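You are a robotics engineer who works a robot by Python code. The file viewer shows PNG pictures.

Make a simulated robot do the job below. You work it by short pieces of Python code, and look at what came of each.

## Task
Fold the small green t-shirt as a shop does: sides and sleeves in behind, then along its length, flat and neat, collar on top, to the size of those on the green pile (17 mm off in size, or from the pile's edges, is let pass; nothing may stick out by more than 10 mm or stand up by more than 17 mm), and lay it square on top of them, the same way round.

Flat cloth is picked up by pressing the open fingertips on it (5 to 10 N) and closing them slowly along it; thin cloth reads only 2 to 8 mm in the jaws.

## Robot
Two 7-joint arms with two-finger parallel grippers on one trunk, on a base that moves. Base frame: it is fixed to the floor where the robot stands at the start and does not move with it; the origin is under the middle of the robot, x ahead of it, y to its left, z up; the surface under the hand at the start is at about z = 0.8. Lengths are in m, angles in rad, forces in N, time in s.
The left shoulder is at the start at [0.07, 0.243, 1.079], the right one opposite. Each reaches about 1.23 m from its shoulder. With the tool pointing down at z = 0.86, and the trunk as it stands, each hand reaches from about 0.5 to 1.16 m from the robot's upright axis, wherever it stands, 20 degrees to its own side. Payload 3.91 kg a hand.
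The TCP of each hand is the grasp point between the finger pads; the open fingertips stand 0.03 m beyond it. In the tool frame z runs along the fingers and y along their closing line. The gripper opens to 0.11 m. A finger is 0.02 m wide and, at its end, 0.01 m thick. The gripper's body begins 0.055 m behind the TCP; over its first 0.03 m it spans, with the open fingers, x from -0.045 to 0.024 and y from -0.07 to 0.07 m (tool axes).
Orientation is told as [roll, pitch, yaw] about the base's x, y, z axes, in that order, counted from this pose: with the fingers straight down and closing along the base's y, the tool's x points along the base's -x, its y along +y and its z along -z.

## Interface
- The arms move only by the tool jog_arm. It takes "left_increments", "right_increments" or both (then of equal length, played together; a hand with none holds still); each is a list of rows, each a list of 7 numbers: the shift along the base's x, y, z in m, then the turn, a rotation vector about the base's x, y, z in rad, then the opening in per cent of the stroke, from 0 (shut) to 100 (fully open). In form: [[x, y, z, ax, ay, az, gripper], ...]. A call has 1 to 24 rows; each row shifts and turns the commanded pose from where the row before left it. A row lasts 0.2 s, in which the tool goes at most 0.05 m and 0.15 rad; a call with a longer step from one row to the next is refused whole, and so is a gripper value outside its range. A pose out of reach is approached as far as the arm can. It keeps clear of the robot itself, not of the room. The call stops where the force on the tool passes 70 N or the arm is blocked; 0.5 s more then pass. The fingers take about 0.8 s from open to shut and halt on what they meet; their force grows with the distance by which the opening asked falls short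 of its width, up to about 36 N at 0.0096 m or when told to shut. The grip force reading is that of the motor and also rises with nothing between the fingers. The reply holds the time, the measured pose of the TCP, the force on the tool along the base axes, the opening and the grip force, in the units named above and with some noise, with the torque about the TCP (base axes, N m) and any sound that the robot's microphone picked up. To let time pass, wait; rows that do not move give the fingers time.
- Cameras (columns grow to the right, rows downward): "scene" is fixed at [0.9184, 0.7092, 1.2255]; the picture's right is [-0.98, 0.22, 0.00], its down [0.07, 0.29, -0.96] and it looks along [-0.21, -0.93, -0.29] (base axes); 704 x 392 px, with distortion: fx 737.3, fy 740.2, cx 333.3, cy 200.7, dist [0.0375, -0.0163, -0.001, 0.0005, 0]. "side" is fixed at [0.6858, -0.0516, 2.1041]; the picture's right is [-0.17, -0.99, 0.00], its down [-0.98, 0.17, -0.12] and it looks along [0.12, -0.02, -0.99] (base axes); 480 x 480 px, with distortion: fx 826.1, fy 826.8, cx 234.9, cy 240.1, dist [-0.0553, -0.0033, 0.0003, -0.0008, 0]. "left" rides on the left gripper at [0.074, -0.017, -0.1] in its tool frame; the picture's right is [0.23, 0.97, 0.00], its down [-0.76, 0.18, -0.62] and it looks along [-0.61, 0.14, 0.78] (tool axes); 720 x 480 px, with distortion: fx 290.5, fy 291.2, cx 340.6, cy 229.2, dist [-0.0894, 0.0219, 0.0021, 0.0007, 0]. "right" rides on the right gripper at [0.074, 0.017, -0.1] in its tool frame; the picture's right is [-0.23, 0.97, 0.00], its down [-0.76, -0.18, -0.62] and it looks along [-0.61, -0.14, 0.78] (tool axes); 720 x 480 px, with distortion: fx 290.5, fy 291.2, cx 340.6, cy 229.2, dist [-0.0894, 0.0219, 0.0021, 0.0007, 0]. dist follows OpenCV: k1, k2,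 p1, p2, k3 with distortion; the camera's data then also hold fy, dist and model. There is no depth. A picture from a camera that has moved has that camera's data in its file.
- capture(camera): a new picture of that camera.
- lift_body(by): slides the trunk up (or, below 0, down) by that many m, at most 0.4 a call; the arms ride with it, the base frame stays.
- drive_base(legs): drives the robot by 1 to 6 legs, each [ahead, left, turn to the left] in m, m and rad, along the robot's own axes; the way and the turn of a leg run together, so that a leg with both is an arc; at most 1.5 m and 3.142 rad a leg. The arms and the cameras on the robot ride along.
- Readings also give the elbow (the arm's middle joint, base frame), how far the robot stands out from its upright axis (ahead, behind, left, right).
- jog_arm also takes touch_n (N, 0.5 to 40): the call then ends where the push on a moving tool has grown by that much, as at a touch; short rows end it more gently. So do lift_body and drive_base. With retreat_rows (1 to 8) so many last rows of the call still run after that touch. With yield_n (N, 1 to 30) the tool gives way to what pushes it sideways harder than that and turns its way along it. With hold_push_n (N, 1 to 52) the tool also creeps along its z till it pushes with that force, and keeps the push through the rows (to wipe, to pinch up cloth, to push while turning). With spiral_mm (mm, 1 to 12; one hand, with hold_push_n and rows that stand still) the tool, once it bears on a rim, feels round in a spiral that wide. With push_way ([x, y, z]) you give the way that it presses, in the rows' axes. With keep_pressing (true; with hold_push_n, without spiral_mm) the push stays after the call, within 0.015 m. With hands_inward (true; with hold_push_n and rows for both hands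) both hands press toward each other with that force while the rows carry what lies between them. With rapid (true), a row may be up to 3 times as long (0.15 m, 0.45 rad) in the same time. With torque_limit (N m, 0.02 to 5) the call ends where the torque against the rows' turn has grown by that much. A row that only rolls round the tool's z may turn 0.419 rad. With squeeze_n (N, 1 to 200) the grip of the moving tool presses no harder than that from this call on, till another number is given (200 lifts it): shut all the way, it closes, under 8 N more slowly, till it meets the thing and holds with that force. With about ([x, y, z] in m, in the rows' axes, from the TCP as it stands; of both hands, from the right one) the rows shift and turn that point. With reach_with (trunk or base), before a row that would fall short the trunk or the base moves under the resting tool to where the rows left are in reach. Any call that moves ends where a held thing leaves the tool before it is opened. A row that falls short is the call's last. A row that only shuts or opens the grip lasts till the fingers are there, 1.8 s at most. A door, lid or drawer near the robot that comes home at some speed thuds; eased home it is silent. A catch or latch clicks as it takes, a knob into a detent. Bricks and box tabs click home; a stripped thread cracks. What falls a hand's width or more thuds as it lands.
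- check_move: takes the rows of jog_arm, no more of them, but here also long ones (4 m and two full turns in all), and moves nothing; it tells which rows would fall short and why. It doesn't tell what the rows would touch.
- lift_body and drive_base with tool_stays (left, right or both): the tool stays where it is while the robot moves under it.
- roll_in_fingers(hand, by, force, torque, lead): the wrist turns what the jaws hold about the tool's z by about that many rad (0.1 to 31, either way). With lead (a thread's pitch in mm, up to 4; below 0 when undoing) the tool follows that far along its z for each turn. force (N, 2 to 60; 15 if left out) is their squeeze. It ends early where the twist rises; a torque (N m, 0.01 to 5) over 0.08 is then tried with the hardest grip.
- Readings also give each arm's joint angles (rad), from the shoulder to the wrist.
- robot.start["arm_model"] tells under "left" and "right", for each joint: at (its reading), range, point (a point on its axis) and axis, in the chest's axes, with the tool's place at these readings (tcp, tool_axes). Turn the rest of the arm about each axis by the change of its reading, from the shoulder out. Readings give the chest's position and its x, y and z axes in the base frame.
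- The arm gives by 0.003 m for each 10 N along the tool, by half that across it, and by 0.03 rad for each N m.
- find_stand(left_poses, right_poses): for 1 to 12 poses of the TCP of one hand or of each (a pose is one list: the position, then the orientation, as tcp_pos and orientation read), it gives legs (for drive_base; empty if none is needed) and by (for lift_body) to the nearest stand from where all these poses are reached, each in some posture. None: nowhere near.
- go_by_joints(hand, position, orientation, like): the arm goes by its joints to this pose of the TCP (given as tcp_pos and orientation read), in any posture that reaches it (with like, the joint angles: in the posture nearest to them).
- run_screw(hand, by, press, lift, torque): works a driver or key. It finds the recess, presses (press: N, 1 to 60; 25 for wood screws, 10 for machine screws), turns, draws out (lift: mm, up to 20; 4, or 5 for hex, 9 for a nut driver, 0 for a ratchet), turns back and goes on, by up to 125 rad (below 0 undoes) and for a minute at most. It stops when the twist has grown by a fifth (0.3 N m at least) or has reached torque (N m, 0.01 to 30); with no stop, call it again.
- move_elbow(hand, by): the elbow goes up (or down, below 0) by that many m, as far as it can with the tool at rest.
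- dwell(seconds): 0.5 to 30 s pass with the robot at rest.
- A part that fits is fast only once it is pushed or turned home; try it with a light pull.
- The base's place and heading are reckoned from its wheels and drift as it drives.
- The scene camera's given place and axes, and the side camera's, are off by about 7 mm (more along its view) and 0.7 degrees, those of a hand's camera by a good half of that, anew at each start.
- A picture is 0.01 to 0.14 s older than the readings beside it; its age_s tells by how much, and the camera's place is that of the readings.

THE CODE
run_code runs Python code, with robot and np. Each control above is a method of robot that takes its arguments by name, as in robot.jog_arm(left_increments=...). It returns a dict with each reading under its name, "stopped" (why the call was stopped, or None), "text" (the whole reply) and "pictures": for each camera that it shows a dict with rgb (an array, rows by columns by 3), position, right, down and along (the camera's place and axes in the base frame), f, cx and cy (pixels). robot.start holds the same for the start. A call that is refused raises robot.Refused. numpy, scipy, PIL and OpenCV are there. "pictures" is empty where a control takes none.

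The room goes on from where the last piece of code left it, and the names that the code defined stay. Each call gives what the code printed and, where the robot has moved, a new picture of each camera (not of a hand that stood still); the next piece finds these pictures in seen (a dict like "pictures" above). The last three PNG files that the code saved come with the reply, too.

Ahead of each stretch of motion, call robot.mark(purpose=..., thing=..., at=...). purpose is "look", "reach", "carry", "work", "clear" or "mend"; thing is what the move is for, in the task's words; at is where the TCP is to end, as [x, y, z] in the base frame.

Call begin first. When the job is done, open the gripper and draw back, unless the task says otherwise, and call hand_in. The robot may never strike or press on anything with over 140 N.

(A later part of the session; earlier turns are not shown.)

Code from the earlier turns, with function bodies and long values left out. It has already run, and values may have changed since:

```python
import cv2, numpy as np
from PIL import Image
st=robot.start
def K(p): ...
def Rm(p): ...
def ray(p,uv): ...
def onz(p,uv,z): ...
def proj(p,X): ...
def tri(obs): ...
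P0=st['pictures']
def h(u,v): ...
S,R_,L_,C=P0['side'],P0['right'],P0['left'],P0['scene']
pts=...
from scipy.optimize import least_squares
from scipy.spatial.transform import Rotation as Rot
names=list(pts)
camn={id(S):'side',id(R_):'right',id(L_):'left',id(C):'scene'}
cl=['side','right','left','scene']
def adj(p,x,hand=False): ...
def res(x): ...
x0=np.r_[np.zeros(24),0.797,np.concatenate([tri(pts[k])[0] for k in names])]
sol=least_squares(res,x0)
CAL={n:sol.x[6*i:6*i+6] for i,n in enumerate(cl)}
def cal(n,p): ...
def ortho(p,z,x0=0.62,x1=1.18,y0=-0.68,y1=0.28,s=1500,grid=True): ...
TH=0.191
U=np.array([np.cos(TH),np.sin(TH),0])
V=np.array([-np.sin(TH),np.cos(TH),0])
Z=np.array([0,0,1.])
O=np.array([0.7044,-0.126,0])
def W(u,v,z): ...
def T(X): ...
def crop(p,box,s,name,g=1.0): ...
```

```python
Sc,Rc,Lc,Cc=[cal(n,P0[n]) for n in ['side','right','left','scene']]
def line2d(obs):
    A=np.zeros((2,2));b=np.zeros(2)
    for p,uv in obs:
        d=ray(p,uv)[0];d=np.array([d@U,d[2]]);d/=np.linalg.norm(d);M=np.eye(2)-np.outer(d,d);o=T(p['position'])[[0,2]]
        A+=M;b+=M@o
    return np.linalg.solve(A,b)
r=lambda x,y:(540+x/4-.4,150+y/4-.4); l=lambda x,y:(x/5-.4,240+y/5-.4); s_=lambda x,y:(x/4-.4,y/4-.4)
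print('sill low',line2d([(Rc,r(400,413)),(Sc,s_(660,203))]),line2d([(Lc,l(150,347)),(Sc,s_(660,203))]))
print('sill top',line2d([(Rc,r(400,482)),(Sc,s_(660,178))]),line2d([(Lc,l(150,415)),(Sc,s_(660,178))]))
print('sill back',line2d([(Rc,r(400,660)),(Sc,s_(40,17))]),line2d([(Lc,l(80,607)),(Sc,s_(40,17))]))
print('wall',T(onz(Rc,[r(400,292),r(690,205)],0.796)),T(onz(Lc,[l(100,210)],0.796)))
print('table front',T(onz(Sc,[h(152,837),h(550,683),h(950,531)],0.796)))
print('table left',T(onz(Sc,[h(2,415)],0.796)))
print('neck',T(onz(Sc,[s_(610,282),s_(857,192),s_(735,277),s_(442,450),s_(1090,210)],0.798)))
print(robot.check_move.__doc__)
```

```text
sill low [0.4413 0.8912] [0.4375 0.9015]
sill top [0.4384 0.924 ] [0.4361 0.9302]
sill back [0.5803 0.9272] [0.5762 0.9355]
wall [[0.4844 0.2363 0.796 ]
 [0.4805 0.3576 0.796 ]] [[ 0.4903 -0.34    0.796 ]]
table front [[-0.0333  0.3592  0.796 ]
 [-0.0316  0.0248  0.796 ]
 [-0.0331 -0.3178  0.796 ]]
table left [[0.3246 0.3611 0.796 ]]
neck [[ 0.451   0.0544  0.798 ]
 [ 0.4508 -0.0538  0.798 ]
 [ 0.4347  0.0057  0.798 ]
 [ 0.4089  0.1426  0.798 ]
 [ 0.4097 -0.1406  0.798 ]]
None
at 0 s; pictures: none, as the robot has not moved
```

```python
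print('stool',onz(Cc,[h(1150,760),h(1380,680),h(1400,783),h(900,783)],0.03))
R0=np.diag([-1.,1,-1])
def ori2R(o): return Rot.from_euler('xyz',o).as_matrix()@R0
def R2ori(R): return Rot.from_matrix(R@R0.T).as_euler('xyz')
def rv(ax,a): return Rot.from_rotvec(np.array(ax)*a).as_matrix()
def TR(roll=0,lean=0,yaw=0):
    # yaw about z (from table frame), then lean (body toward robot +), then roll about U (body to -v +)
    return rv(U,roll)@rv(V,-lean)@rv(Z,TH+yaw)@R0
AM=st['arm_model']
def fk(hand,q):
    m=AM[hand];R=np.eye(3);t=np.zeros(3);pts_=[];ax=[]
    for i in range(7):
        a=np.array(m['axis'][i]);a=a/np.linalg.norm(a);p=np.array(m['point'][i])
        pts_.append(R@p+t);ax.append(R@a)
        Ri=rv(a,q[i]-m['at'][i]); t=R@(p-Ri@p)+t; R=R@Ri
    return R@np.array(m['tcp'])+t,R@np.array(m['tool_axes']).T,np.array(pts_),np.array(ax)
print(fk('left',st['left_joint angles'])[:2])
def ikpath(hand,q,poses,chest,Rc_):
    out=[];q=np.array(q,float);rg=np.array(AM[hand]['range'])
    for p,R in poses:
        p=Rc_.T@(p-chest);R=Rc_.T@R
        for it in range(200):
            t,Rt,P,A=fk(hand,q);e=np.r_[p-t,0.3*Rot.from_matrix(R@Rt.T).as_rotvec()]
            if np.linalg.norm(e)<1e-4:break
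            e*=min(1,0.03/np.linalg.norm(e))
            J=np.r_[np.cross(A,t-P).T,0.3*A.T]
            w=np.clip(np.minimum(q-rg[:,0],rg[:,1]-q)/0.5,0.02,1)
            q=np.clip(q+w*(J.T@np.linalg.solve((J*w)@J.T+1e-4*np.eye(6),e)),rg[:,0],rg[:,1])
        out.append((q.copy(),np.linalg.norm(e),T(chest+Rc_@P[3]),np.minimum(q-rg[:,0],rg[:,1]-q).min()))
    return out
def tip(u,v,z,R): return (W(u,v,z)-0.03*R[:,2],R)
d=np.radians
LP=[tip(.32,.235,.8,TR()),tip(.32,.09,.93,TR(d(20))),tip(.32,-.05,.82,TR(d(40))),tip(.32,-.235,.8,TR()),tip(.32,.05,.82,TR(d(-40))),tip(.41,.075,.8,TR(0,d(20))),tip(.22,.075,.98,TR(0,d(55))),tip(.03,.075,.83,TR(0,d(85))),tip(.2,0,.81,TR(0,0,d(-45))),tip(.125,-.28,.87,TR(0,0,d(45)))]
RP=[tip(.025,.15,.8,TR()),tip(.025,.09,.85,TR(d(20))),tip(.025,.04,.82,TR(d(40))),tip(.025,-.15,.8,TR()),tip(.025,-.04,.82,TR(d(-40))),tip(.41,-.075,.8,TR(0,d(20))),tip(.22,-.075,.98,TR(0,d(55))),tip(.03,-.075,.83,TR(0,d(85))),tip(.02,0,.81,TR()),tip(.125,-.46,.87,TR(0,0,d(90)))]
for su,sv in[(-.6,-.18),(-.6,-.1)]:
  ch=W(su+.01,sv,1.078);print(su,sv)
  for hand,PP in(('left',LP),('right',RP)):
    for o in ikpath(hand,st[hand+'_joint angles'],PP,ch,rv(Z,TH)):print(hand,np.round(o[0],2),round(o[1],4),np.round(o[2],2),round(o[3],2))
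print(robot.find_stand(left_poses=[list(p)+list(R2ori(R)) for p,R in LP],right_poses=[list(p)+list(R2ori(R)) for p,R in RP]))
```

```text
stool [[-0.256  -1.0848  0.03  ]
 [-0.7711 -1.2347  0.03  ]
 [-0.5836 -0.9478  0.03  ]
 [ 0.1418 -1.1061  0.03  ]]
(array([0.6725, 0.2604, 0.0362]), array([[-0.9999, -0.0005,  0.0158],
       [-0.0005,  1.    , -0.0012],
       [-0.0158, -0.0013, -0.9999]]))
-0.6 -0.18
left [ 1.61  0.82 -1.77  1.31  1.64 -1.42  0.49] 0.0 [-0.13  0.43  1.09] 0.58
left [ 1.8   0.58 -1.85  1.37  1.54 -1.71  0.75] 0.0 [-0.07  0.33  1.18] 0.3
left [ 1.71  0.25 -2.02  1.23  1.44 -1.8   0.93] 0.0001 [-0.    0.16  1.14] 0.2
left [ 1.55  0.23 -1.66  1.19  1.59 -1.47  0.96] 0.0 [0.   0.15 1.07] 0.53
left [ 1.31  0.77 -1.33  1.33  2.01 -1.25  0.44] 0.0001 [-0.13  0.41  0.99] 0.76
left [ 1.51  0.64 -1.63  1.32  1.32 -1.21  0.73] 0.0001 [-0.08  0.36  1.05] 0.8
left [ 1.63  1.02 -1.59  2.13  0.71 -1.2   1.28] 0.0 [-0.22  0.5   1.1 ] 0.38
left [ 1.17  1.16 -1.8   2.48 -0.52 -1.38  1.78] 0.0 [-0.3   0.54  0.98] 0.04
left [ 1.72  0.71 -1.88  1.72  1.66 -1.35  0.2 ] 0.0 [-0.1   0.39  1.14] 0.66
left [ 1.81  0.3  -1.85  1.71  1.78 -1.34  2.14] 0.0001 [-0.02  0.19  1.2 ] 0.67
right [ 1.71 -0.1  -1.84  1.54 -1.41  1.3  -1.55] 0.0 [ 0.   -0.33  1.15] 0.3
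right [ 1.69  0.17 -1.75  1.8  -1.49  1.04 -1.53] 0.0 [ 0.01 -0.48  1.14] 0.57
right [ 1.54  0.39 -1.72  1.95 -1.64  0.73 -1.58] 0.0001 [-0.02 -0.59  1.06] 0.57
right [ 1.77  0.44 -1.92  2.01 -1.5   1.26 -1.62] 0.0 [-0.03 -0.62  1.17] 0.5
right [ 1.86 -0.09 -2.05  1.63 -1.27  1.76 -1.58] 0.0001 [-0.01 -0.34  1.22] 0.24
right [ 1.66  0.1  -1.92  1.06 -1.62  1.12 -2.12] 0.0 [ 0.01 -0.44  1.12] 0.5
right [ 2.01  0.26 -2.02  1.9  -2.26  1.25 -1.28] 0.0 [-0.05 -0.53  1.3 ] 0.55
right [ 1.87 -0.07 -2.35  2.2  -2.79  1.94 -0.61] 0.0 [-0.01 -0.36  1.22] 0.07
right [ 1.59  0.21 -1.69  1.83 -1.58  1.45 -1.52] 0.0 [ 0.01 -0.5   1.09] 0.55
right [ 1.58  0.97 -1.57  1.94 -1.57  1.58 -3.  ] 0.03 [-0.19 -0.85  1.09] 0.0
-0.6 -0.1
left [ 1.61  0.75 -1.76  1.36  1.64 -1.42  0.6 ] 0.0 [-0.11  0.48  1.09] 0.59
left [ 1.79  0.47 -1.85  1.34  1.58 -1.72  0.82] 0.0 [-0.04  0.36  1.18] 0.29
left [ 1.7   0.11 -2.02  1.13  1.49 -1.82  0.95] 0.0001 [0.01 0.17 1.14] 0.19
left [ 1.55  0.09 -1.67  1.07  1.6  -1.47  0.98] 0.0 [0.01 0.16 1.07] 0.5
left [ 1.32  0.69 -1.34  1.36  1.96 -1.2   0.54] 0.0001 [-0.1   0.46  0.98] 0.81
left [ 1.53  0.55 -1.65  1.31  1.31 -1.22  0.82] 0.0001 [-0.05  0.39  1.06] 0.79
left [ 1.67  0.88 -1.64  2.12  0.7  -1.29  1.4 ] 0.0 [-0.16  0.53  1.12] 0.39
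left [ 1.28  0.94 -1.91  2.47 -0.46 -1.59  1.78] 0.0 [-0.2   0.56  0.97] 0.05
left [ 1.75  0.57 -1.92  1.69  1.7  -1.31  0.29] 0.0 [-0.06  0.41  1.16] 0.64
left [ 1.85  0.14 -1.91  1.6   1.86 -1.28  2.15] 0.0001 [-0.01  0.18  1.22] 0.54
right [ 1.72  0.05 -1.85  1.7  -1.44  1.28 -1.53] 0.0 [ 0.01 -0.33  1.16] 0.45
right [ 1.69  0.32 -1.75  1.92 -1.5   1.05 -1.56] 0.0 [-0.01 -0.48  1.14] 0.6
right [ 1.53  0.55 -1.71  2.03 -1.6   0.75 -1.68] 0.0 [-0.05 -0.59  1.06] 0.48
right [ 1.76  0.6  -1.92  2.08 -1.54  1.28 -1.7 ] 0.0 [-0.07 -0.62  1.16] 0.43
right [ 1.86  0.06 -2.06  1.77 -1.33  1.76 -1.56] 0.0 [-0.01 -0.34  1.22] 0.24
right [ 1.65  0.23 -1.89  1.17 -1.67  1.13 -2.14] 0.0 [ 0.   -0.43  1.12] 0.64
right [ 1.96  0.44 -1.96  1.99 -2.33  1.28 -1.37] 0.0 [-0.06 -0.54  1.26] 0.52
right [ 1.92  0.02 -2.46  2.31 -2.86  1.93 -0.54] 0.0001 [-0.01 -0.33  1.24] 0.0
right [ 1.51  0.36 -1.61  1.94 -1.64  1.54 -1.56] 0.0 [-0.01 -0.5   1.05] 0.47
right [ 1.59  1.08 -1.59  1.92 -1.57  1.57 -3.  ] 0.03 [-0.24 -0.8   1.09] 0.0
{'stopped': None, 'text': 'legs: [[0.225, -0.225, 0.0]]\nby: 0.1', 'legs': [[0.225, -0.225, 0.0]], 'by': 0.1, 'pictures': {}}
at 0 s; pictures: scene, side
```

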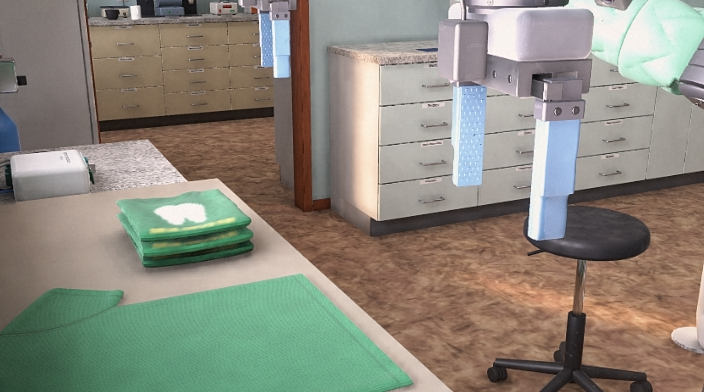

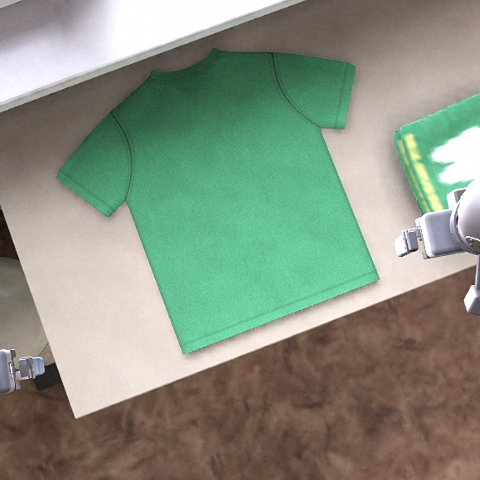

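```python
def cap(n,k=6):
    ps=[robot.capture(camera=n)['pictures'][n] for i in range(k)]
    p=dict(ps[-1]); p['rgb']=np.mean([q['rgb'] for q in ps],0).round().astype('u1')
    for a in('position','right','down','along'): p[a]=np.mean([q[a] for q in ps],0)
    return p
A0={n:cap(n) for n in cl}
goal=W(-0.62,-0.12,0)[:2]; x,y,hd=st['robot x, y, heading']
dth=TH-hd; dd=goal-np.array([x,y]); a=-(hd+dth/2)
leg=np.array([[np.cos(a),-np.sin(a)],[np.sin(a),np.cos(a)]])@dd/np.sinc(dth/2/np.pi)
print(goal,leg,dth)
robot.mark(purpose='reach',thing='small green t-shirt',at=list(W(0.072,0.14,1.10)))
r1=robot.drive_base(legs=[[leg[0],leg[1],dth]])
print(r1['text'])
```

```text
[ 0.1185 -0.3615] [ 0.0818 -0.3737] 0.188
time_s: 2.6
left_tcp_pos: [0.744, 0.032, 1.1012]
left_orientation: [-0.002, 0.002, 0.204]
left_ft_force: [0.1, -0.3, 0.0]
left_torque: [0.05, 0.01, 0.01]
left_opening: 0.1099
left_finger_force: 0.1
left_joint angles: [1.972, 0.946, -1.642, 1.941, 1.878, -1.717, 1.012]
left_elbow: [0.368, 0.361, 1.212]
right_tcp_pos: [0.9253, -0.5304, 1.1227]
right_orientation: [-0.002, 0.002, 0.204]
right_ft_force: [-0.1, 0.1, 0.0]
right_torque: [0.0, -0.02, -0.02]
right_opening: 0.1099
right_finger_force: 0.1
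right_joint angles: [2.072, 0.939, -1.784, 1.756, -1.253, 1.705, -2.337]
right_elbow: [0.622, -0.932, 1.239]
trunk travel left (down, up): [-0.524, 0.416]
robot x, y, heading: [0.1179, -0.366, 0.199]
stands out: [0.82, 0.27, 0.74, 0.75]
chest position: [0.1277, -0.3609, 1.0782]
chest axes: [[0.9796, 0.201, -0.0087], [-0.201, 0.9796, -0.0007], [0.0084, 0.0024, 1.0]]
at 3 s; pictures: scene, right, left, side
```

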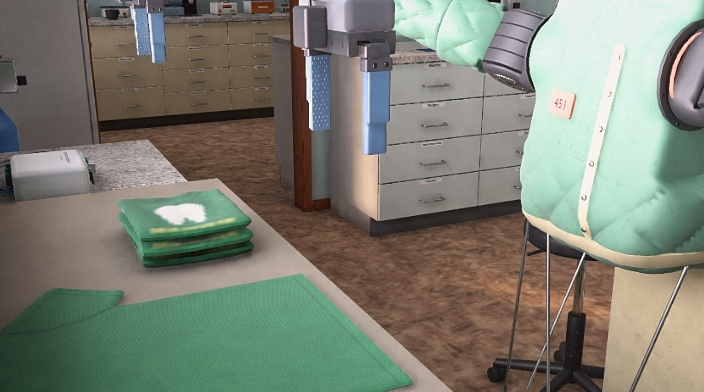

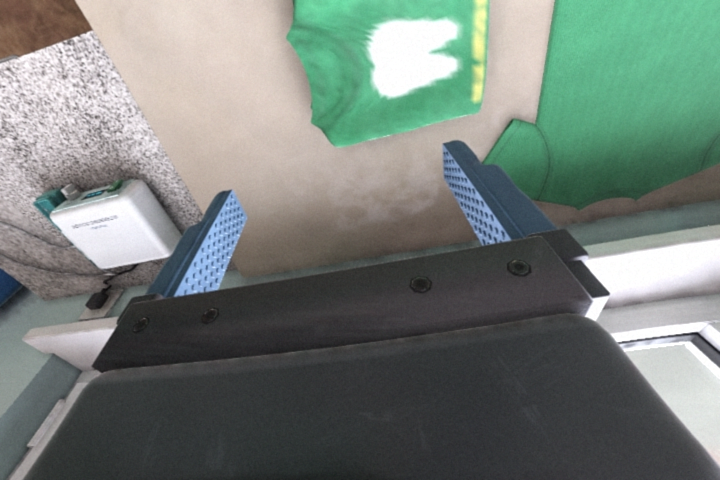

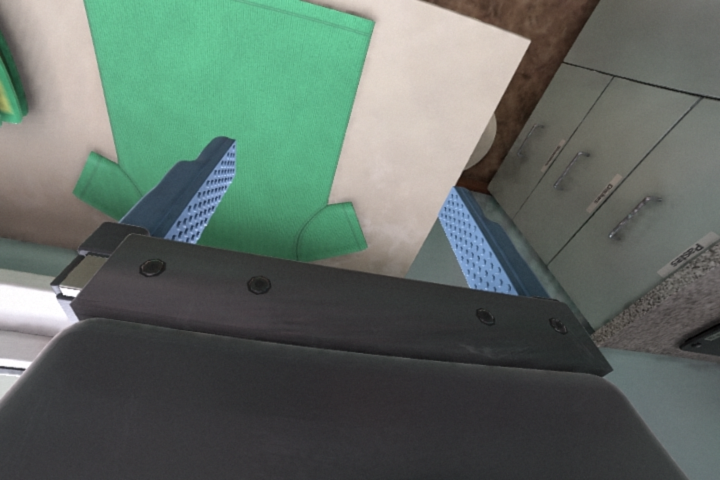

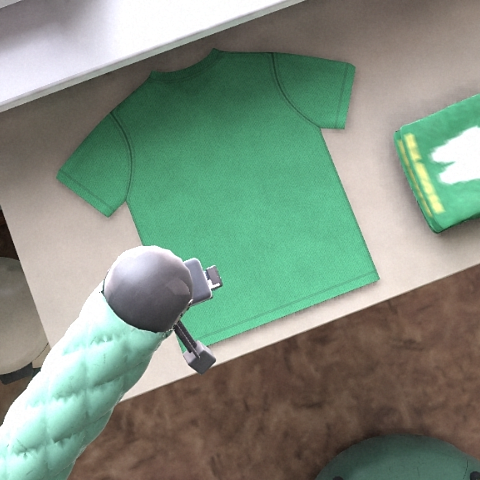

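```python
A1={n:cap(n) for n in cl}
def orthoT(p,z,u0=-0.06,u1=0.49,v0=-0.55,v1=0.37,s=1500,grid=0.05):
    us=u1-np.arange(int((u1-u0)*s))/s; vs=v1-np.arange(int((v1-v0)*s))/s
    Vv,Uu=np.meshgrid(vs,us)
    P=O+Uu.ravel()[:,None]*U+Vv.ravel()[:,None]*V+z*Z
    c=(P-p['position'])@Rm(p).T
    a=c[:,0]/c[:,2];b=c[:,1]/c[:,2];r2=a*a+b*b;k1,k2,p1,p2,k3=p['dist']
    f=1+k1*r2+k2*r2*r2
    u=(a*f+2*p1*a*b+p2*(r2+2*a*a))*p['f']+p['cx']; v=(b*f+p1*(r2+2*b*b)+2*p2*a*b)*p['fy']+p['cy']
    u[(c[:,2]<0.01)|(r2>4)]=-99
    im=cv2.remap(p['rgb'],u.reshape(Uu.shape).astype('f4'),v.reshape(Uu.shape).astype('f4'),cv2.INTER_CUBIC)
    if grid:
        for x in np.arange(np.ceil(u0/grid)*grid,u1,grid):
            r=int(round((u1-x)*s)); im[r:r+1,::4]=(255,0,0); cv2.putText(im,f'{x:.2f}',(2,r-2),0,0.45,(255,0,0),1)
        for y in np.arange(np.ceil(v0/grid)*grid,v1,grid):
            r=int(round((v1-y)*s)); im[::4,r:r+1]=(255,0,0); cv2.putText(im,f'{y:.2f}',(r+2,12),0,0.45,(255,0,0),1)
    return im
def sv(im,n): Image.fromarray(im).save(n)
sv(orthoT(cal('left',A1['left']),0.798),'o1.png')
sv(orthoT(cal('right',A1['right']),0.798),'o2.png')
sv(np.hstack([orthoT(cal(n,A[n]),0.853,0,0.25,-0.51,-0.24,2200,0.02) for n,A in(('side',A1),('right',A1),('right',A0))]),'o3.png')
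```

```text
at 3 s; pictures: o1.png, o2.png, o3.png
```

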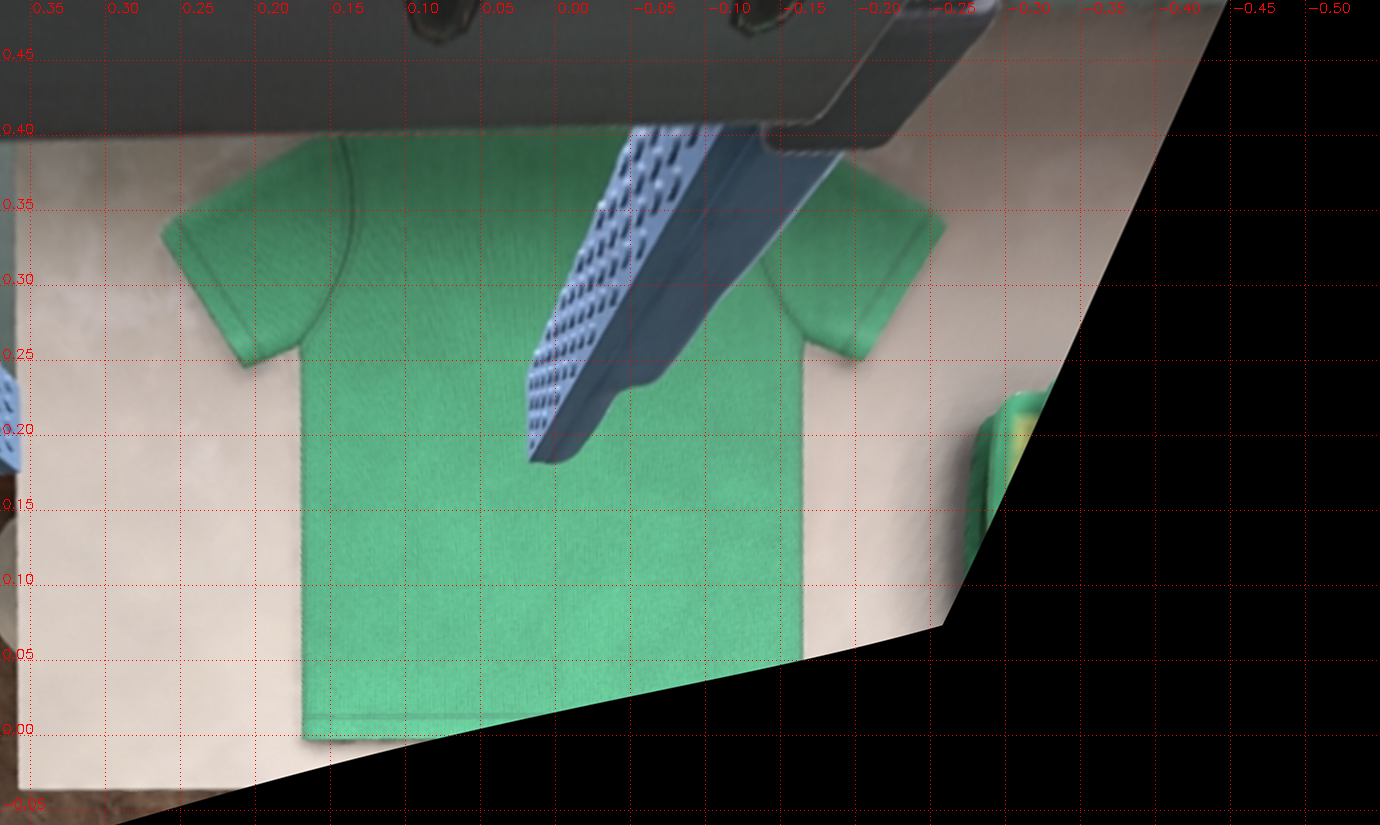

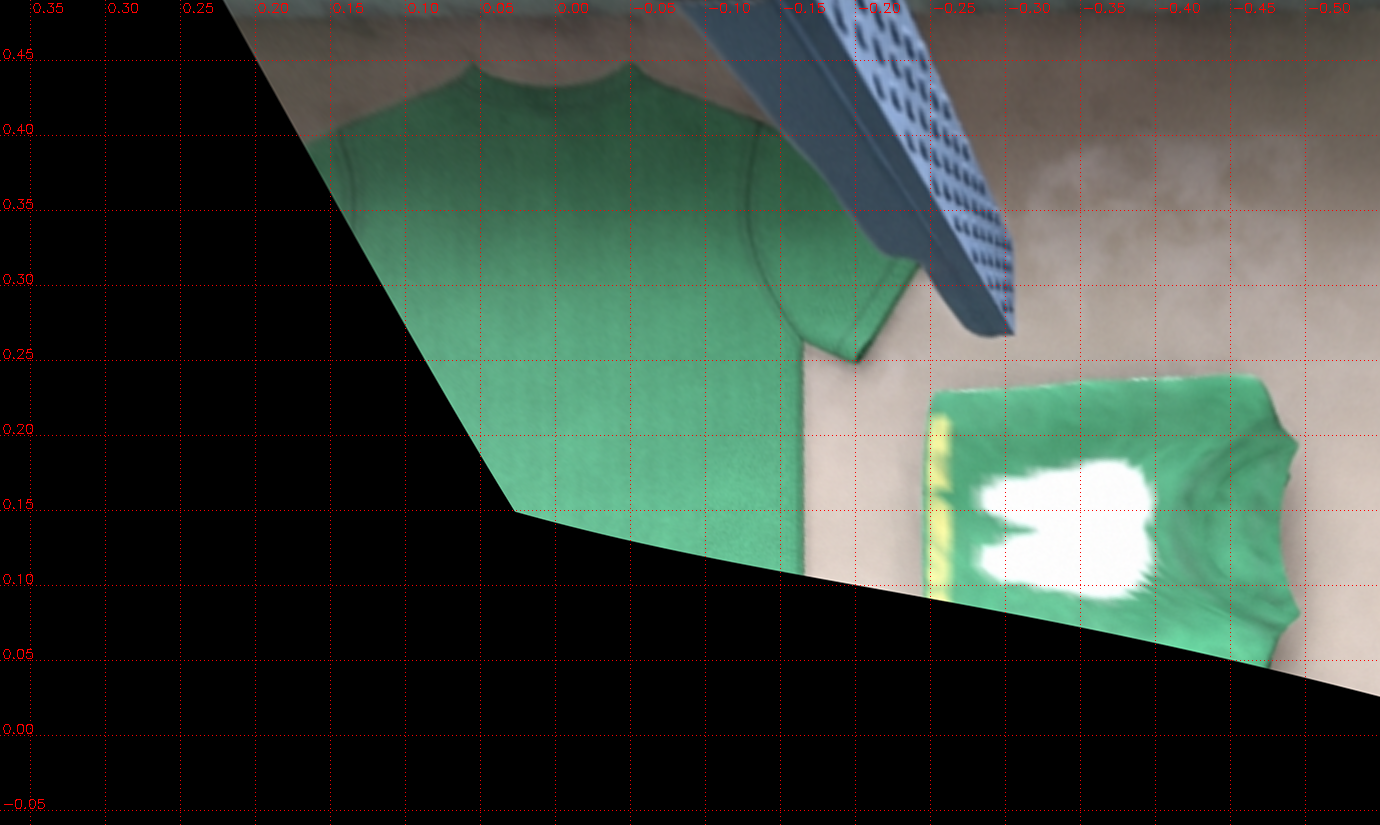

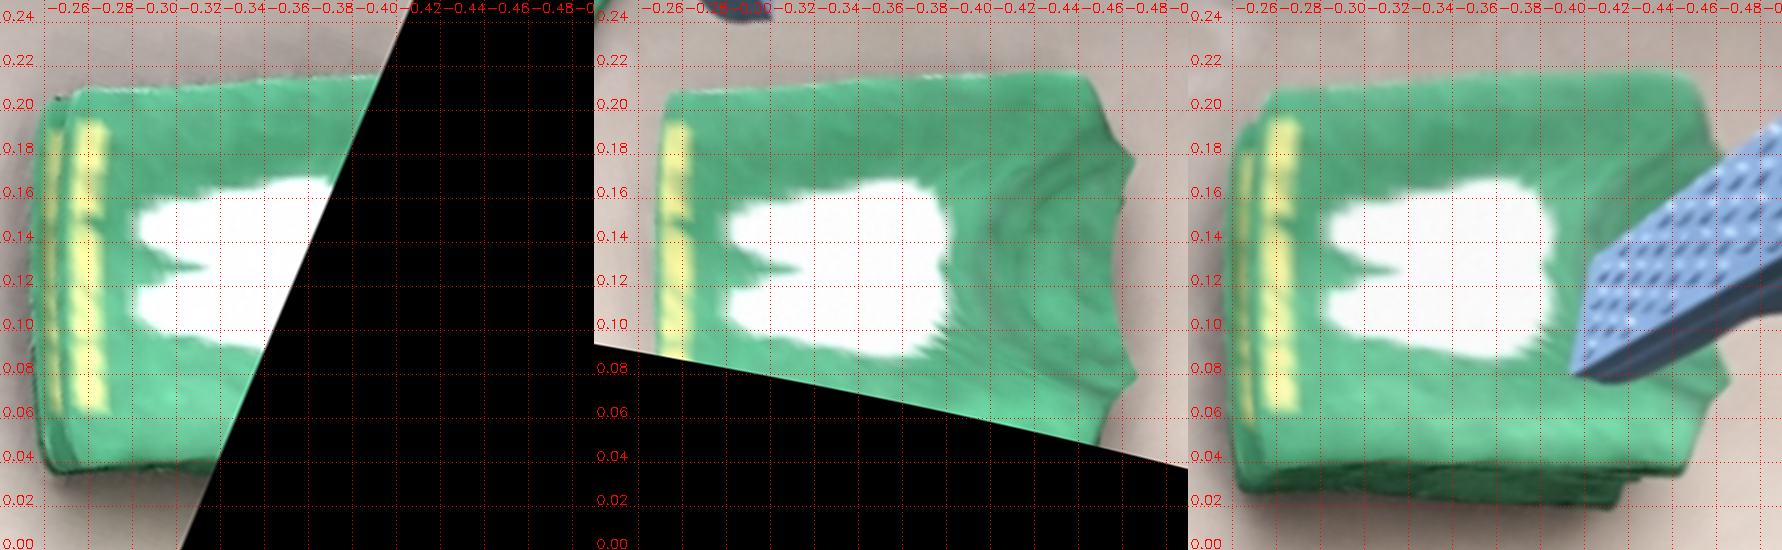

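```python
from scipy.spatial.transform import Slerp
from scipy.interpolate import CubicSpline, PchipInterpolator
LAST=r1
def meas(hand,r=None):
    r=r or LAST; return np.array(r[hand+'_tcp_pos']),ori2R(r[hand+'_orientation'])
def tipT(hand,r=None):
    p,R=meas(hand,r); return T(p+0.03*R[:,2])
CMD={k:meas(k) for k in('left','right')}
GR={'left':100,'right':100}
def rows_of(hand,seq):
    p0,Rp=CMD[hand];rows=[]
    for p,R,g in seq:
        rows.append([*map(float,p-p0),*map(float,Rot.from_matrix(R@Rp.T).as_rotvec()),float(np.clip(g,0,100))]);p0,Rp=p,R
    return rows
def show(r):
    for k in('left','right'):
        print(k,'tip',np.round(tipT(k,r),4),'ori',r[k+'_orientation'],'F',r[k+'_ft_force'],'open',r[k+'_opening'],'grip',r[k+'_finger_force'],'q',r[k+'_joint angles'])
    print('stopped:',r['stopped'],'t',r['time_s'],'base',r['robot x, y, heading'])
    ex=[l for l in r['text'].split('\n') if not l.startswith(('left_','right_','time_s','trunk','robot x','stands','chest'))]
    if ex: print(ex)
def args_(L,R):
    a={}
    if L is not None:a['left_increments']=rows_of('left',L)
    if R is not None:a['right_increments']=rows_of('right',R)
    return a
def chk(L=None,R=None):
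    a=args_(L,R)
    for k,v in a.items():
        v=np.array(v);print(k,len(v),'max step',np.linalg.norm(v[:,:3],axis=1).max().round(4),np.linalg.norm(v[:,3:6],axis=1).max().round(3))
    print(robot.check_move(**a)['text'])
def go(L=None,R=None,sync=False,**kw):
    global LAST
    r=robot.jog_arm(**args_(L,R),**kw);LAST=r
    for k,s in(('left',L),('right',R)):
        if s is not None:
            GR[k]=s[-1][2]
            CMD[k]=meas(k) if (sync or r['stopped'] or 'hold_push_n' in kw or 'touch_n' in kw) else (s[-1][0],s[-1][1])
    show(r);return r
def ease(n,a=0.25):
    t=np.linspace(0,1,2001);v=np.clip(np.minimum(t,1-t)/a,0,1)+0.15;s=np.r_[0,np.cumsum(v[1:])];s/=s[-1]
    return np.interp(np.arange(1,n+1)/n,t,s)
def path(hand,way,n,g=None,ss=None,gs=(0,1)):
    # way: list of (tipT(u,v,z), R); smooth fingertip path from the commanded pose
    p0,Rp=CMD[hand];P=np.array([T(p0+0.03*Rp[:,2])]+[w[0] for w in way]);Rs=[Rp]+[w[1] for w in way]
    if ss is None:
        dl=[np.linalg.norm(P[i+1]-P[i])+0.1*Rot.from_matrix(Rs[i+1]@Rs[i].T).magnitude()+1e-6 for i in range(len(way))]
        ss=np.r_[0,np.cumsum(dl)]/sum(dl)
    f=PchipInterpolator(ss,P);sl=Slerp(ss,Rot.from_matrix(Rs));g0=GR[hand];g=g0 if g is None else g;out=[]
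    for s in ease(n):
        s=min(s,ss[-1]);R=sl(s).as_matrix();out.append((W(*f(s))-0.03*R[:,2],R,g0+(g-g0)*np.clip((s-gs[0])/(gs[1]-gs[0]),0,1)))
    return out
OPEN=0.036
nrm=np.array([-0.537,0.843]);E=np.array([0.308,0.246]);cL=E-(0.006+OPEN/2)*nrm;YS=np.arctan2(0.537,0.843)
cR=np.array([0.028,0.168-0.006-OPEN/2])
L=path('left',[((cL[0]-0.02,cL[1],0.89),TR(0,0,YS)),((*cL,0.825),TR(0,0,YS))],20,OPEN/0.0011)
Rr=path('right',[((0.07,-0.15,1.0),TR()),((0.03,cR[1]-0.03,0.875),TR()),((*cR,0.825),TR())],20,OPEN/0.0011)
print(cL,cR);chk(L,Rr)
```

```text
[0.3209 0.2258] [0.028 0.144]
left_increments 20 max step 0.0252 0.042
right_increments 20 max step 0.0452 0.002
every row is in reach
at 3 s; pictures: scene, side
```

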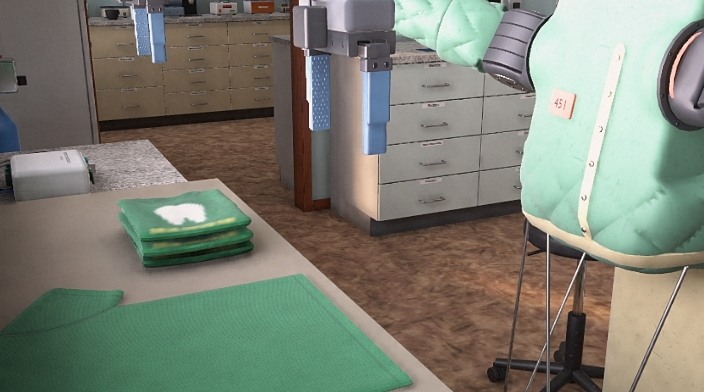

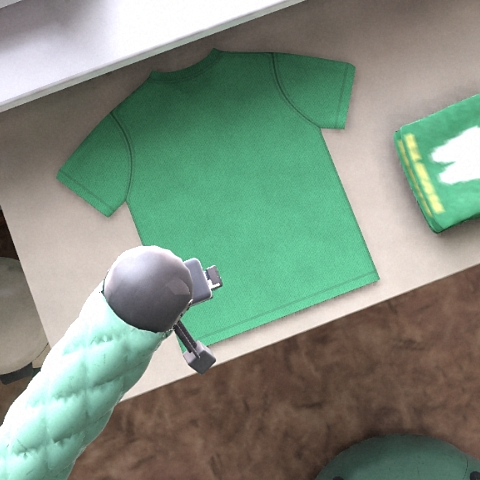

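```python
robot.mark(purpose='reach',thing='left side and sleeve of the small green t-shirt',at=list(L[-1][0]))
r=go(L,Rr)
```

```text
left tip [0.3197 0.225  0.8266] ori [0.0, 0.004, 0.759] F [0.0, -0.1, -0.1] open 0.0356 grip 0.1 q [1.672, 0.724, -1.782, 1.318, 1.676, -1.445, 1.138]
right tip [0.0266 0.1431 0.8256] ori [0.002, 0.004, 0.19] F [0.1, 0.2, -0.2] open 0.036 grip 0.0 q [1.789, 0.04, -1.848, 1.667, -1.381, 1.283, -1.559]
stopped: None t 7.8 base [0.1177, -0.3656, 0.199]
["left joints allow a turn about the tool's z of: [4.014, -1.92]", "right joints allow a turn about the tool's z of: [4.887, -1.396]"]
at 8 s; pictures: scene, right, left, side
```

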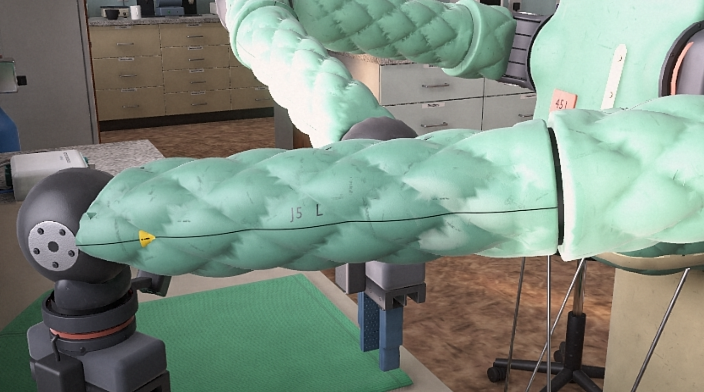

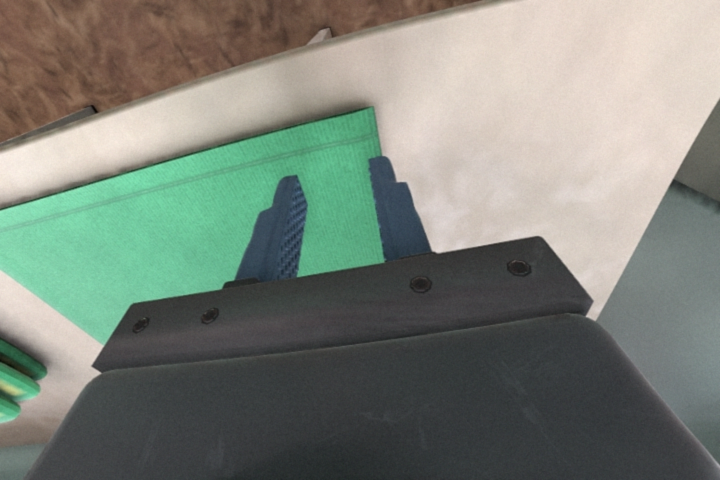

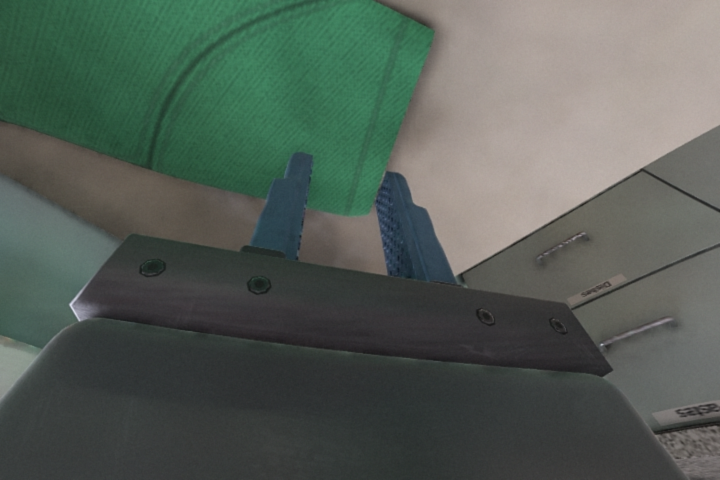

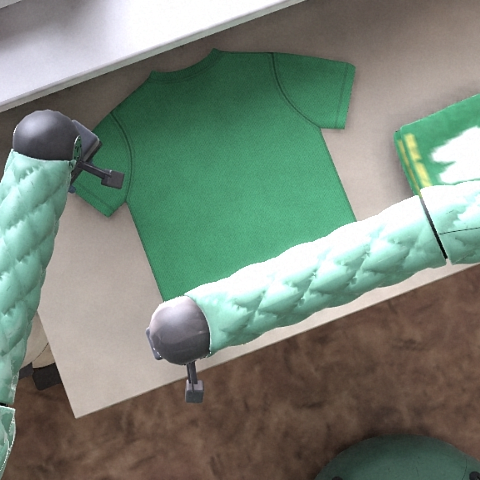

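```python
def foot(hand,p,zs,opening=None,shift=(0,0,0)):
    pos,R=meas(hand);o=opening or LAST[hand+'_opening'];im=cv2.resize(p['rgb'],None,fx=2,fy=2,interpolation=cv2.INTER_CUBIC)
    for z,col in zs:
        for sg in(1,-1):
            c=np.array([pos+R@np.array([x,sg*(o/2+y),0.03]) for x,y in((.01,0),(.01,.01),(-.01,.01),(-.01,0))])
            if z is not None: c[:,2]=z; c=c+np.array(shift)
            cv2.polylines(im,[np.round(proj(p,c)*2+.5).astype(int)],True,col,1)
    return im
A2={n:cap(n,3) for n in('left','right')}
ims=[foot(n,cal(n,A2[n]),[(None,(255,255,0)),(0.798,(255,0,0))])[:600,400:1000] for n in('left','right')]
sv(np.hstack(ims),'o1.png')
print(T(onz(cal('right',A2['right']),[(373,106),(383,170),(200,153)],0.798)))
print(T(onz(cal('left',A2['left']),[(435,29),(368,214),(385,170)],0.798)))
```

```text
[[-0.0006  0.1685  0.798 ]
 [ 0.0381  0.1681  0.798 ]
 [ 0.0012  0.0647  0.798 ]]
[[0.2422 0.2058 0.798 ]
 [0.3331 0.2633 0.798 ]
 [0.3048 0.2461 0.798 ]]
at 8 s; pictures: o1.png
```

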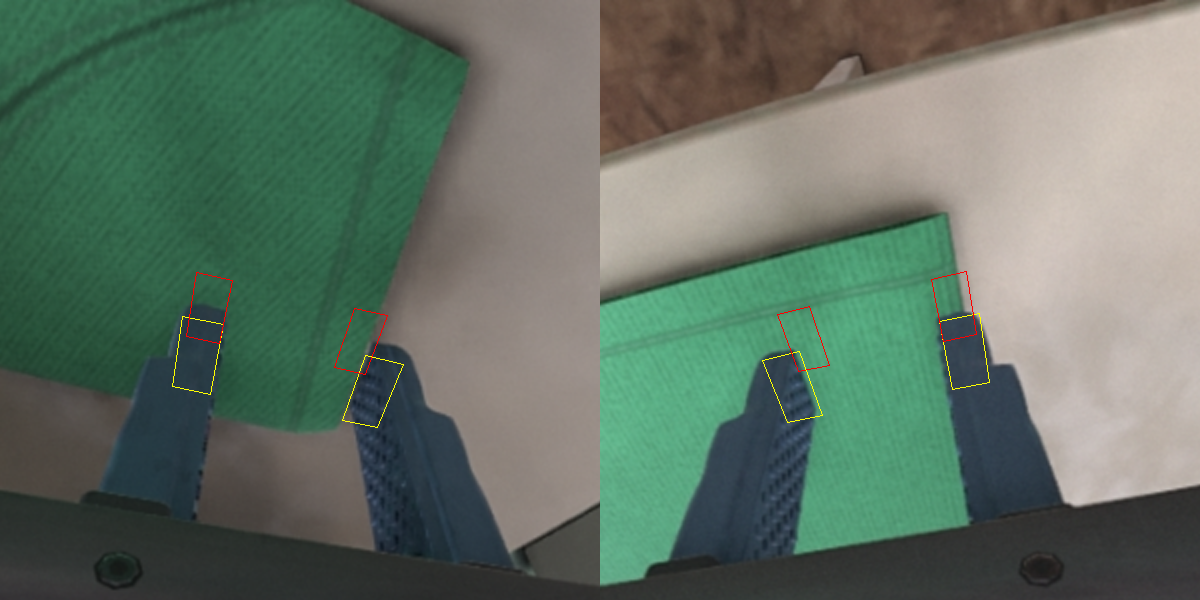

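```python
def shift(hand,dlist,glist=None):
    p,R=CMD[hand];out=[]
    for i,dv in enumerate(dlist):
        p=p+dv[0]*U+dv[1]*V+dv[2]*Z;out.append((p,R,GR[hand] if glist is None else glist[i]))
    return out
dl=[(0,0,-0.005)]*4+[(0,0,-0.003)]*5
robot.mark(purpose='reach',thing='left side and sleeve of the small green t-shirt',at=list(CMD['left'][0]-0.027*Z))
r=go(shift('left',dl),shift('right',dl),touch_n=3)
```

```text
left tip [0.3202 0.2247 0.8033] ori [0.002, 0.004, 0.759] F [-0.4, 0.3, 1.9] open 0.0356 grip 0.1 q [1.642, 0.721, -1.778, 1.312, 1.658, -1.426, 1.136]
right tip [0.0271 0.1425 0.8027] ori [0.0, 0.004, 0.19] F [0.2, 0.7, 1.6] open 0.036 grip 0.1 q [1.763, 0.037, -1.866, 1.663, -1.405, 1.267, -1.555]
stopped: stopped in row 7 (right hand): the force on the tool changed by as much as was asked; the commanded pose now lies on the row's line, as far along as the tool got t 9.8 base [0.1177, -0.3656, 0.199]
["left joints allow a turn about the tool's z of: [4.014, -1.92]", "right joints allow a turn about the tool's z of: [4.887, -1.396]", "stopped in row 7 (right hand): the force on the tool changed by as much as was asked; the commanded pose now lies on the row's line, as far along as the tool got"]
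at 10 s; pictures: scene, right, left, side
```

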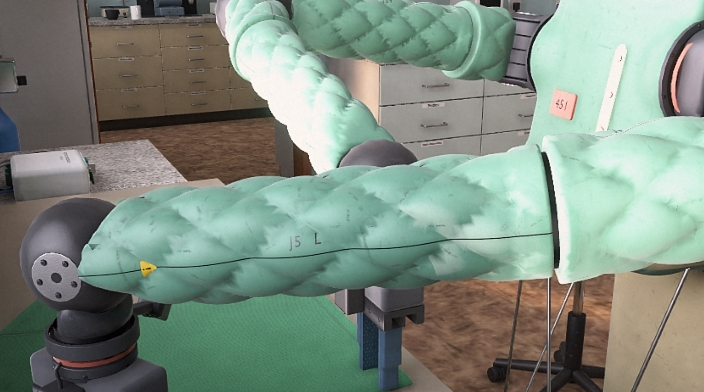

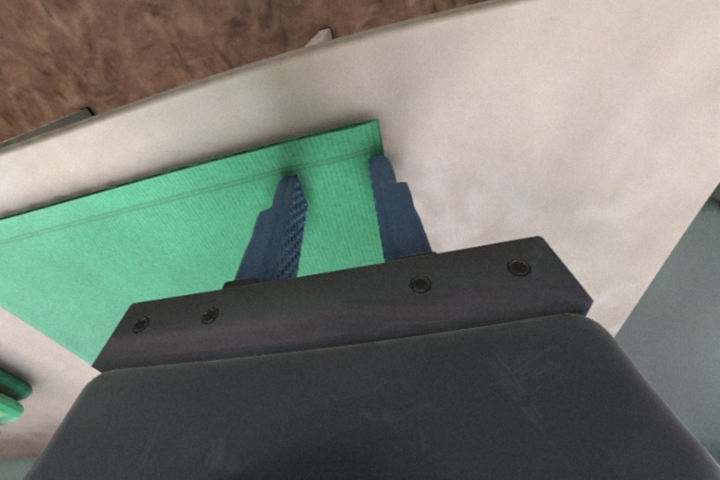

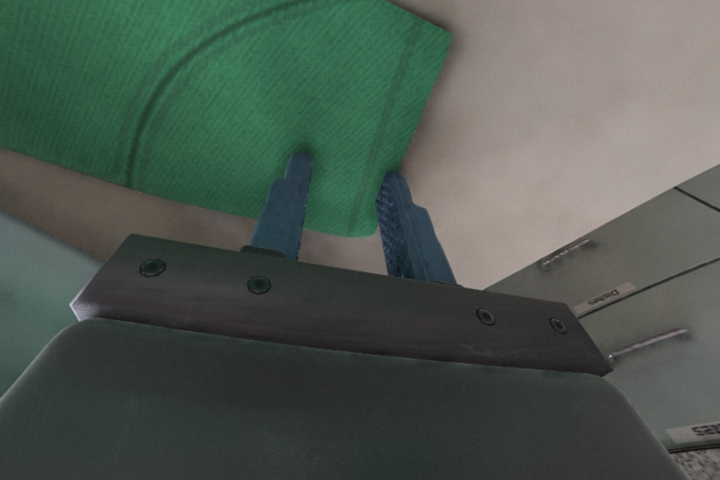

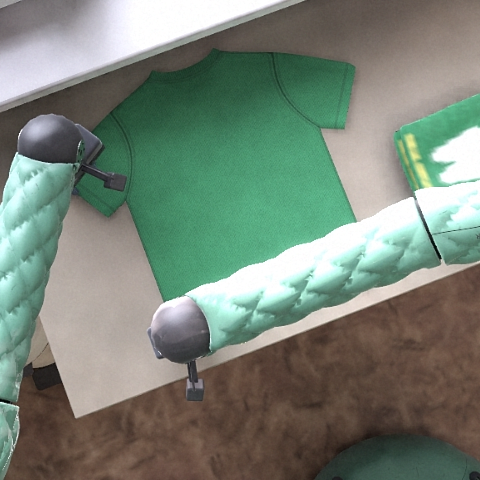

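```python
A3={n:cap(n,3) for n in('left','right')}; R3=LAST
def pinch_rows(hand,n2,o0,oend=0.004,k=10,pre=4,frac=0.5):
    dl=[(0,0,0)]*pre;gl=[o0/0.0011]*pre
    for i in range(k):
        dl.append((-n2[0]*(o0-oend)*frac/k,-n2[1]*(o0-oend)*frac/k,0));gl.append((o0-(o0-oend)*(i+1)/k)/0.0011)
    dl+=[(0,0,0)]*2;gl+=[0,0]
    return shift(hand,dl,gl)
robot.mark(purpose='work',thing='pinch the left side and sleeve of the t-shirt',at=list(CMD['left'][0]-0.016*(nrm[0]*U+nrm[1]*V)))
r=go(pinch_rows('left',nrm,OPEN),pinch_rows('right',(0,1),OPEN),hold_push_n=7)
```

```text
left tip [0.3285 0.2109 0.8028] ori [0.003, 0.005, 0.763] F [-1.7, 0.8, 6.7] open 0.004 grip 26.5 q [1.634, 0.689, -1.77, 1.281, 1.658, -1.431, 1.141]
right tip [0.0275 0.1269 0.8022] ori [0.0, -0.003, 0.192] F [-0.4, 1.9, 8.1] open 0.004 grip 22.1 q [1.766, 0.063, -1.871, 1.689, -1.417, 1.264, -1.555]
stopped: None t 13.3 base [0.1177, -0.3656, 0.199]
["left joints allow a turn about the tool's z of: [4.014, -1.92]", "right joints allow a turn about the tool's z of: [4.887, -1.396]"]
at 13 s; pictures: scene, right, left, side
```

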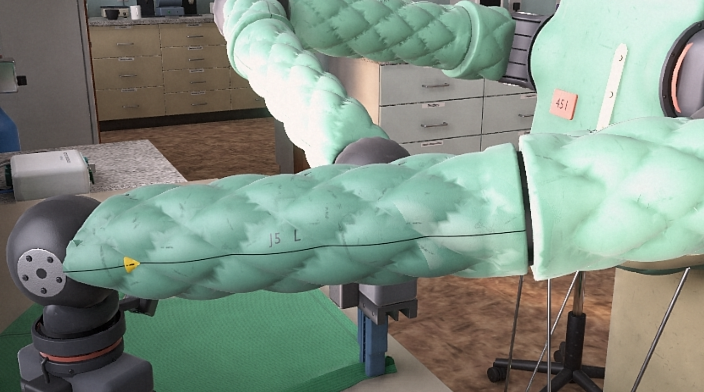

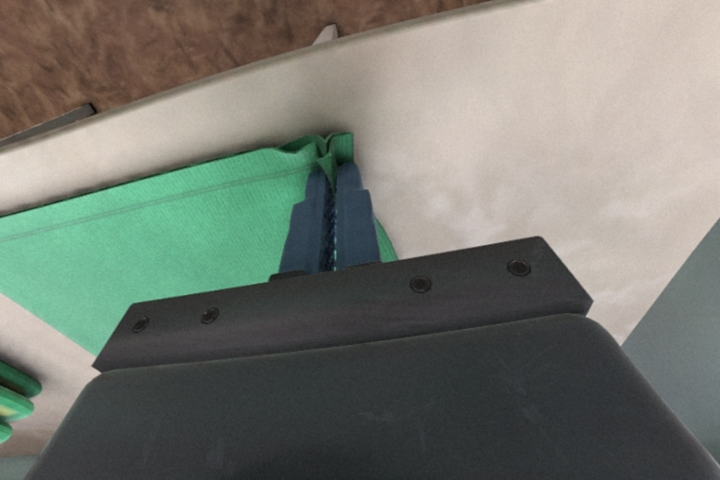

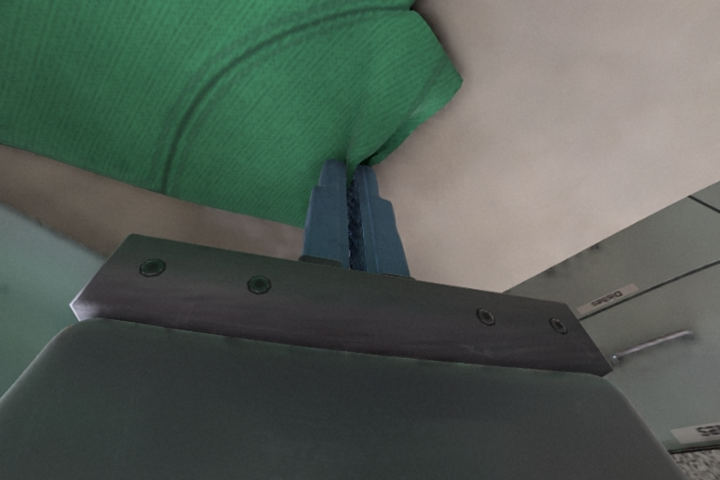

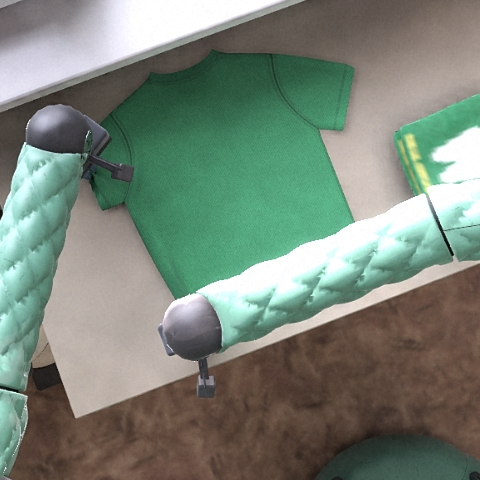

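```python
A4={n:cap(n,4) for n in cl}
crop(A4['right'],(240,100,440,280),5,'c1.png',0.8);crop(A4['left'],(260,0,500,240),4,'c2.png',0.7)
sv(orthoT(cal('side',A4['side']),0.798,v0=-0.35),'o1.png')
```

```text
at 13 s; pictures: c1.png, c2.png, o1.png
```

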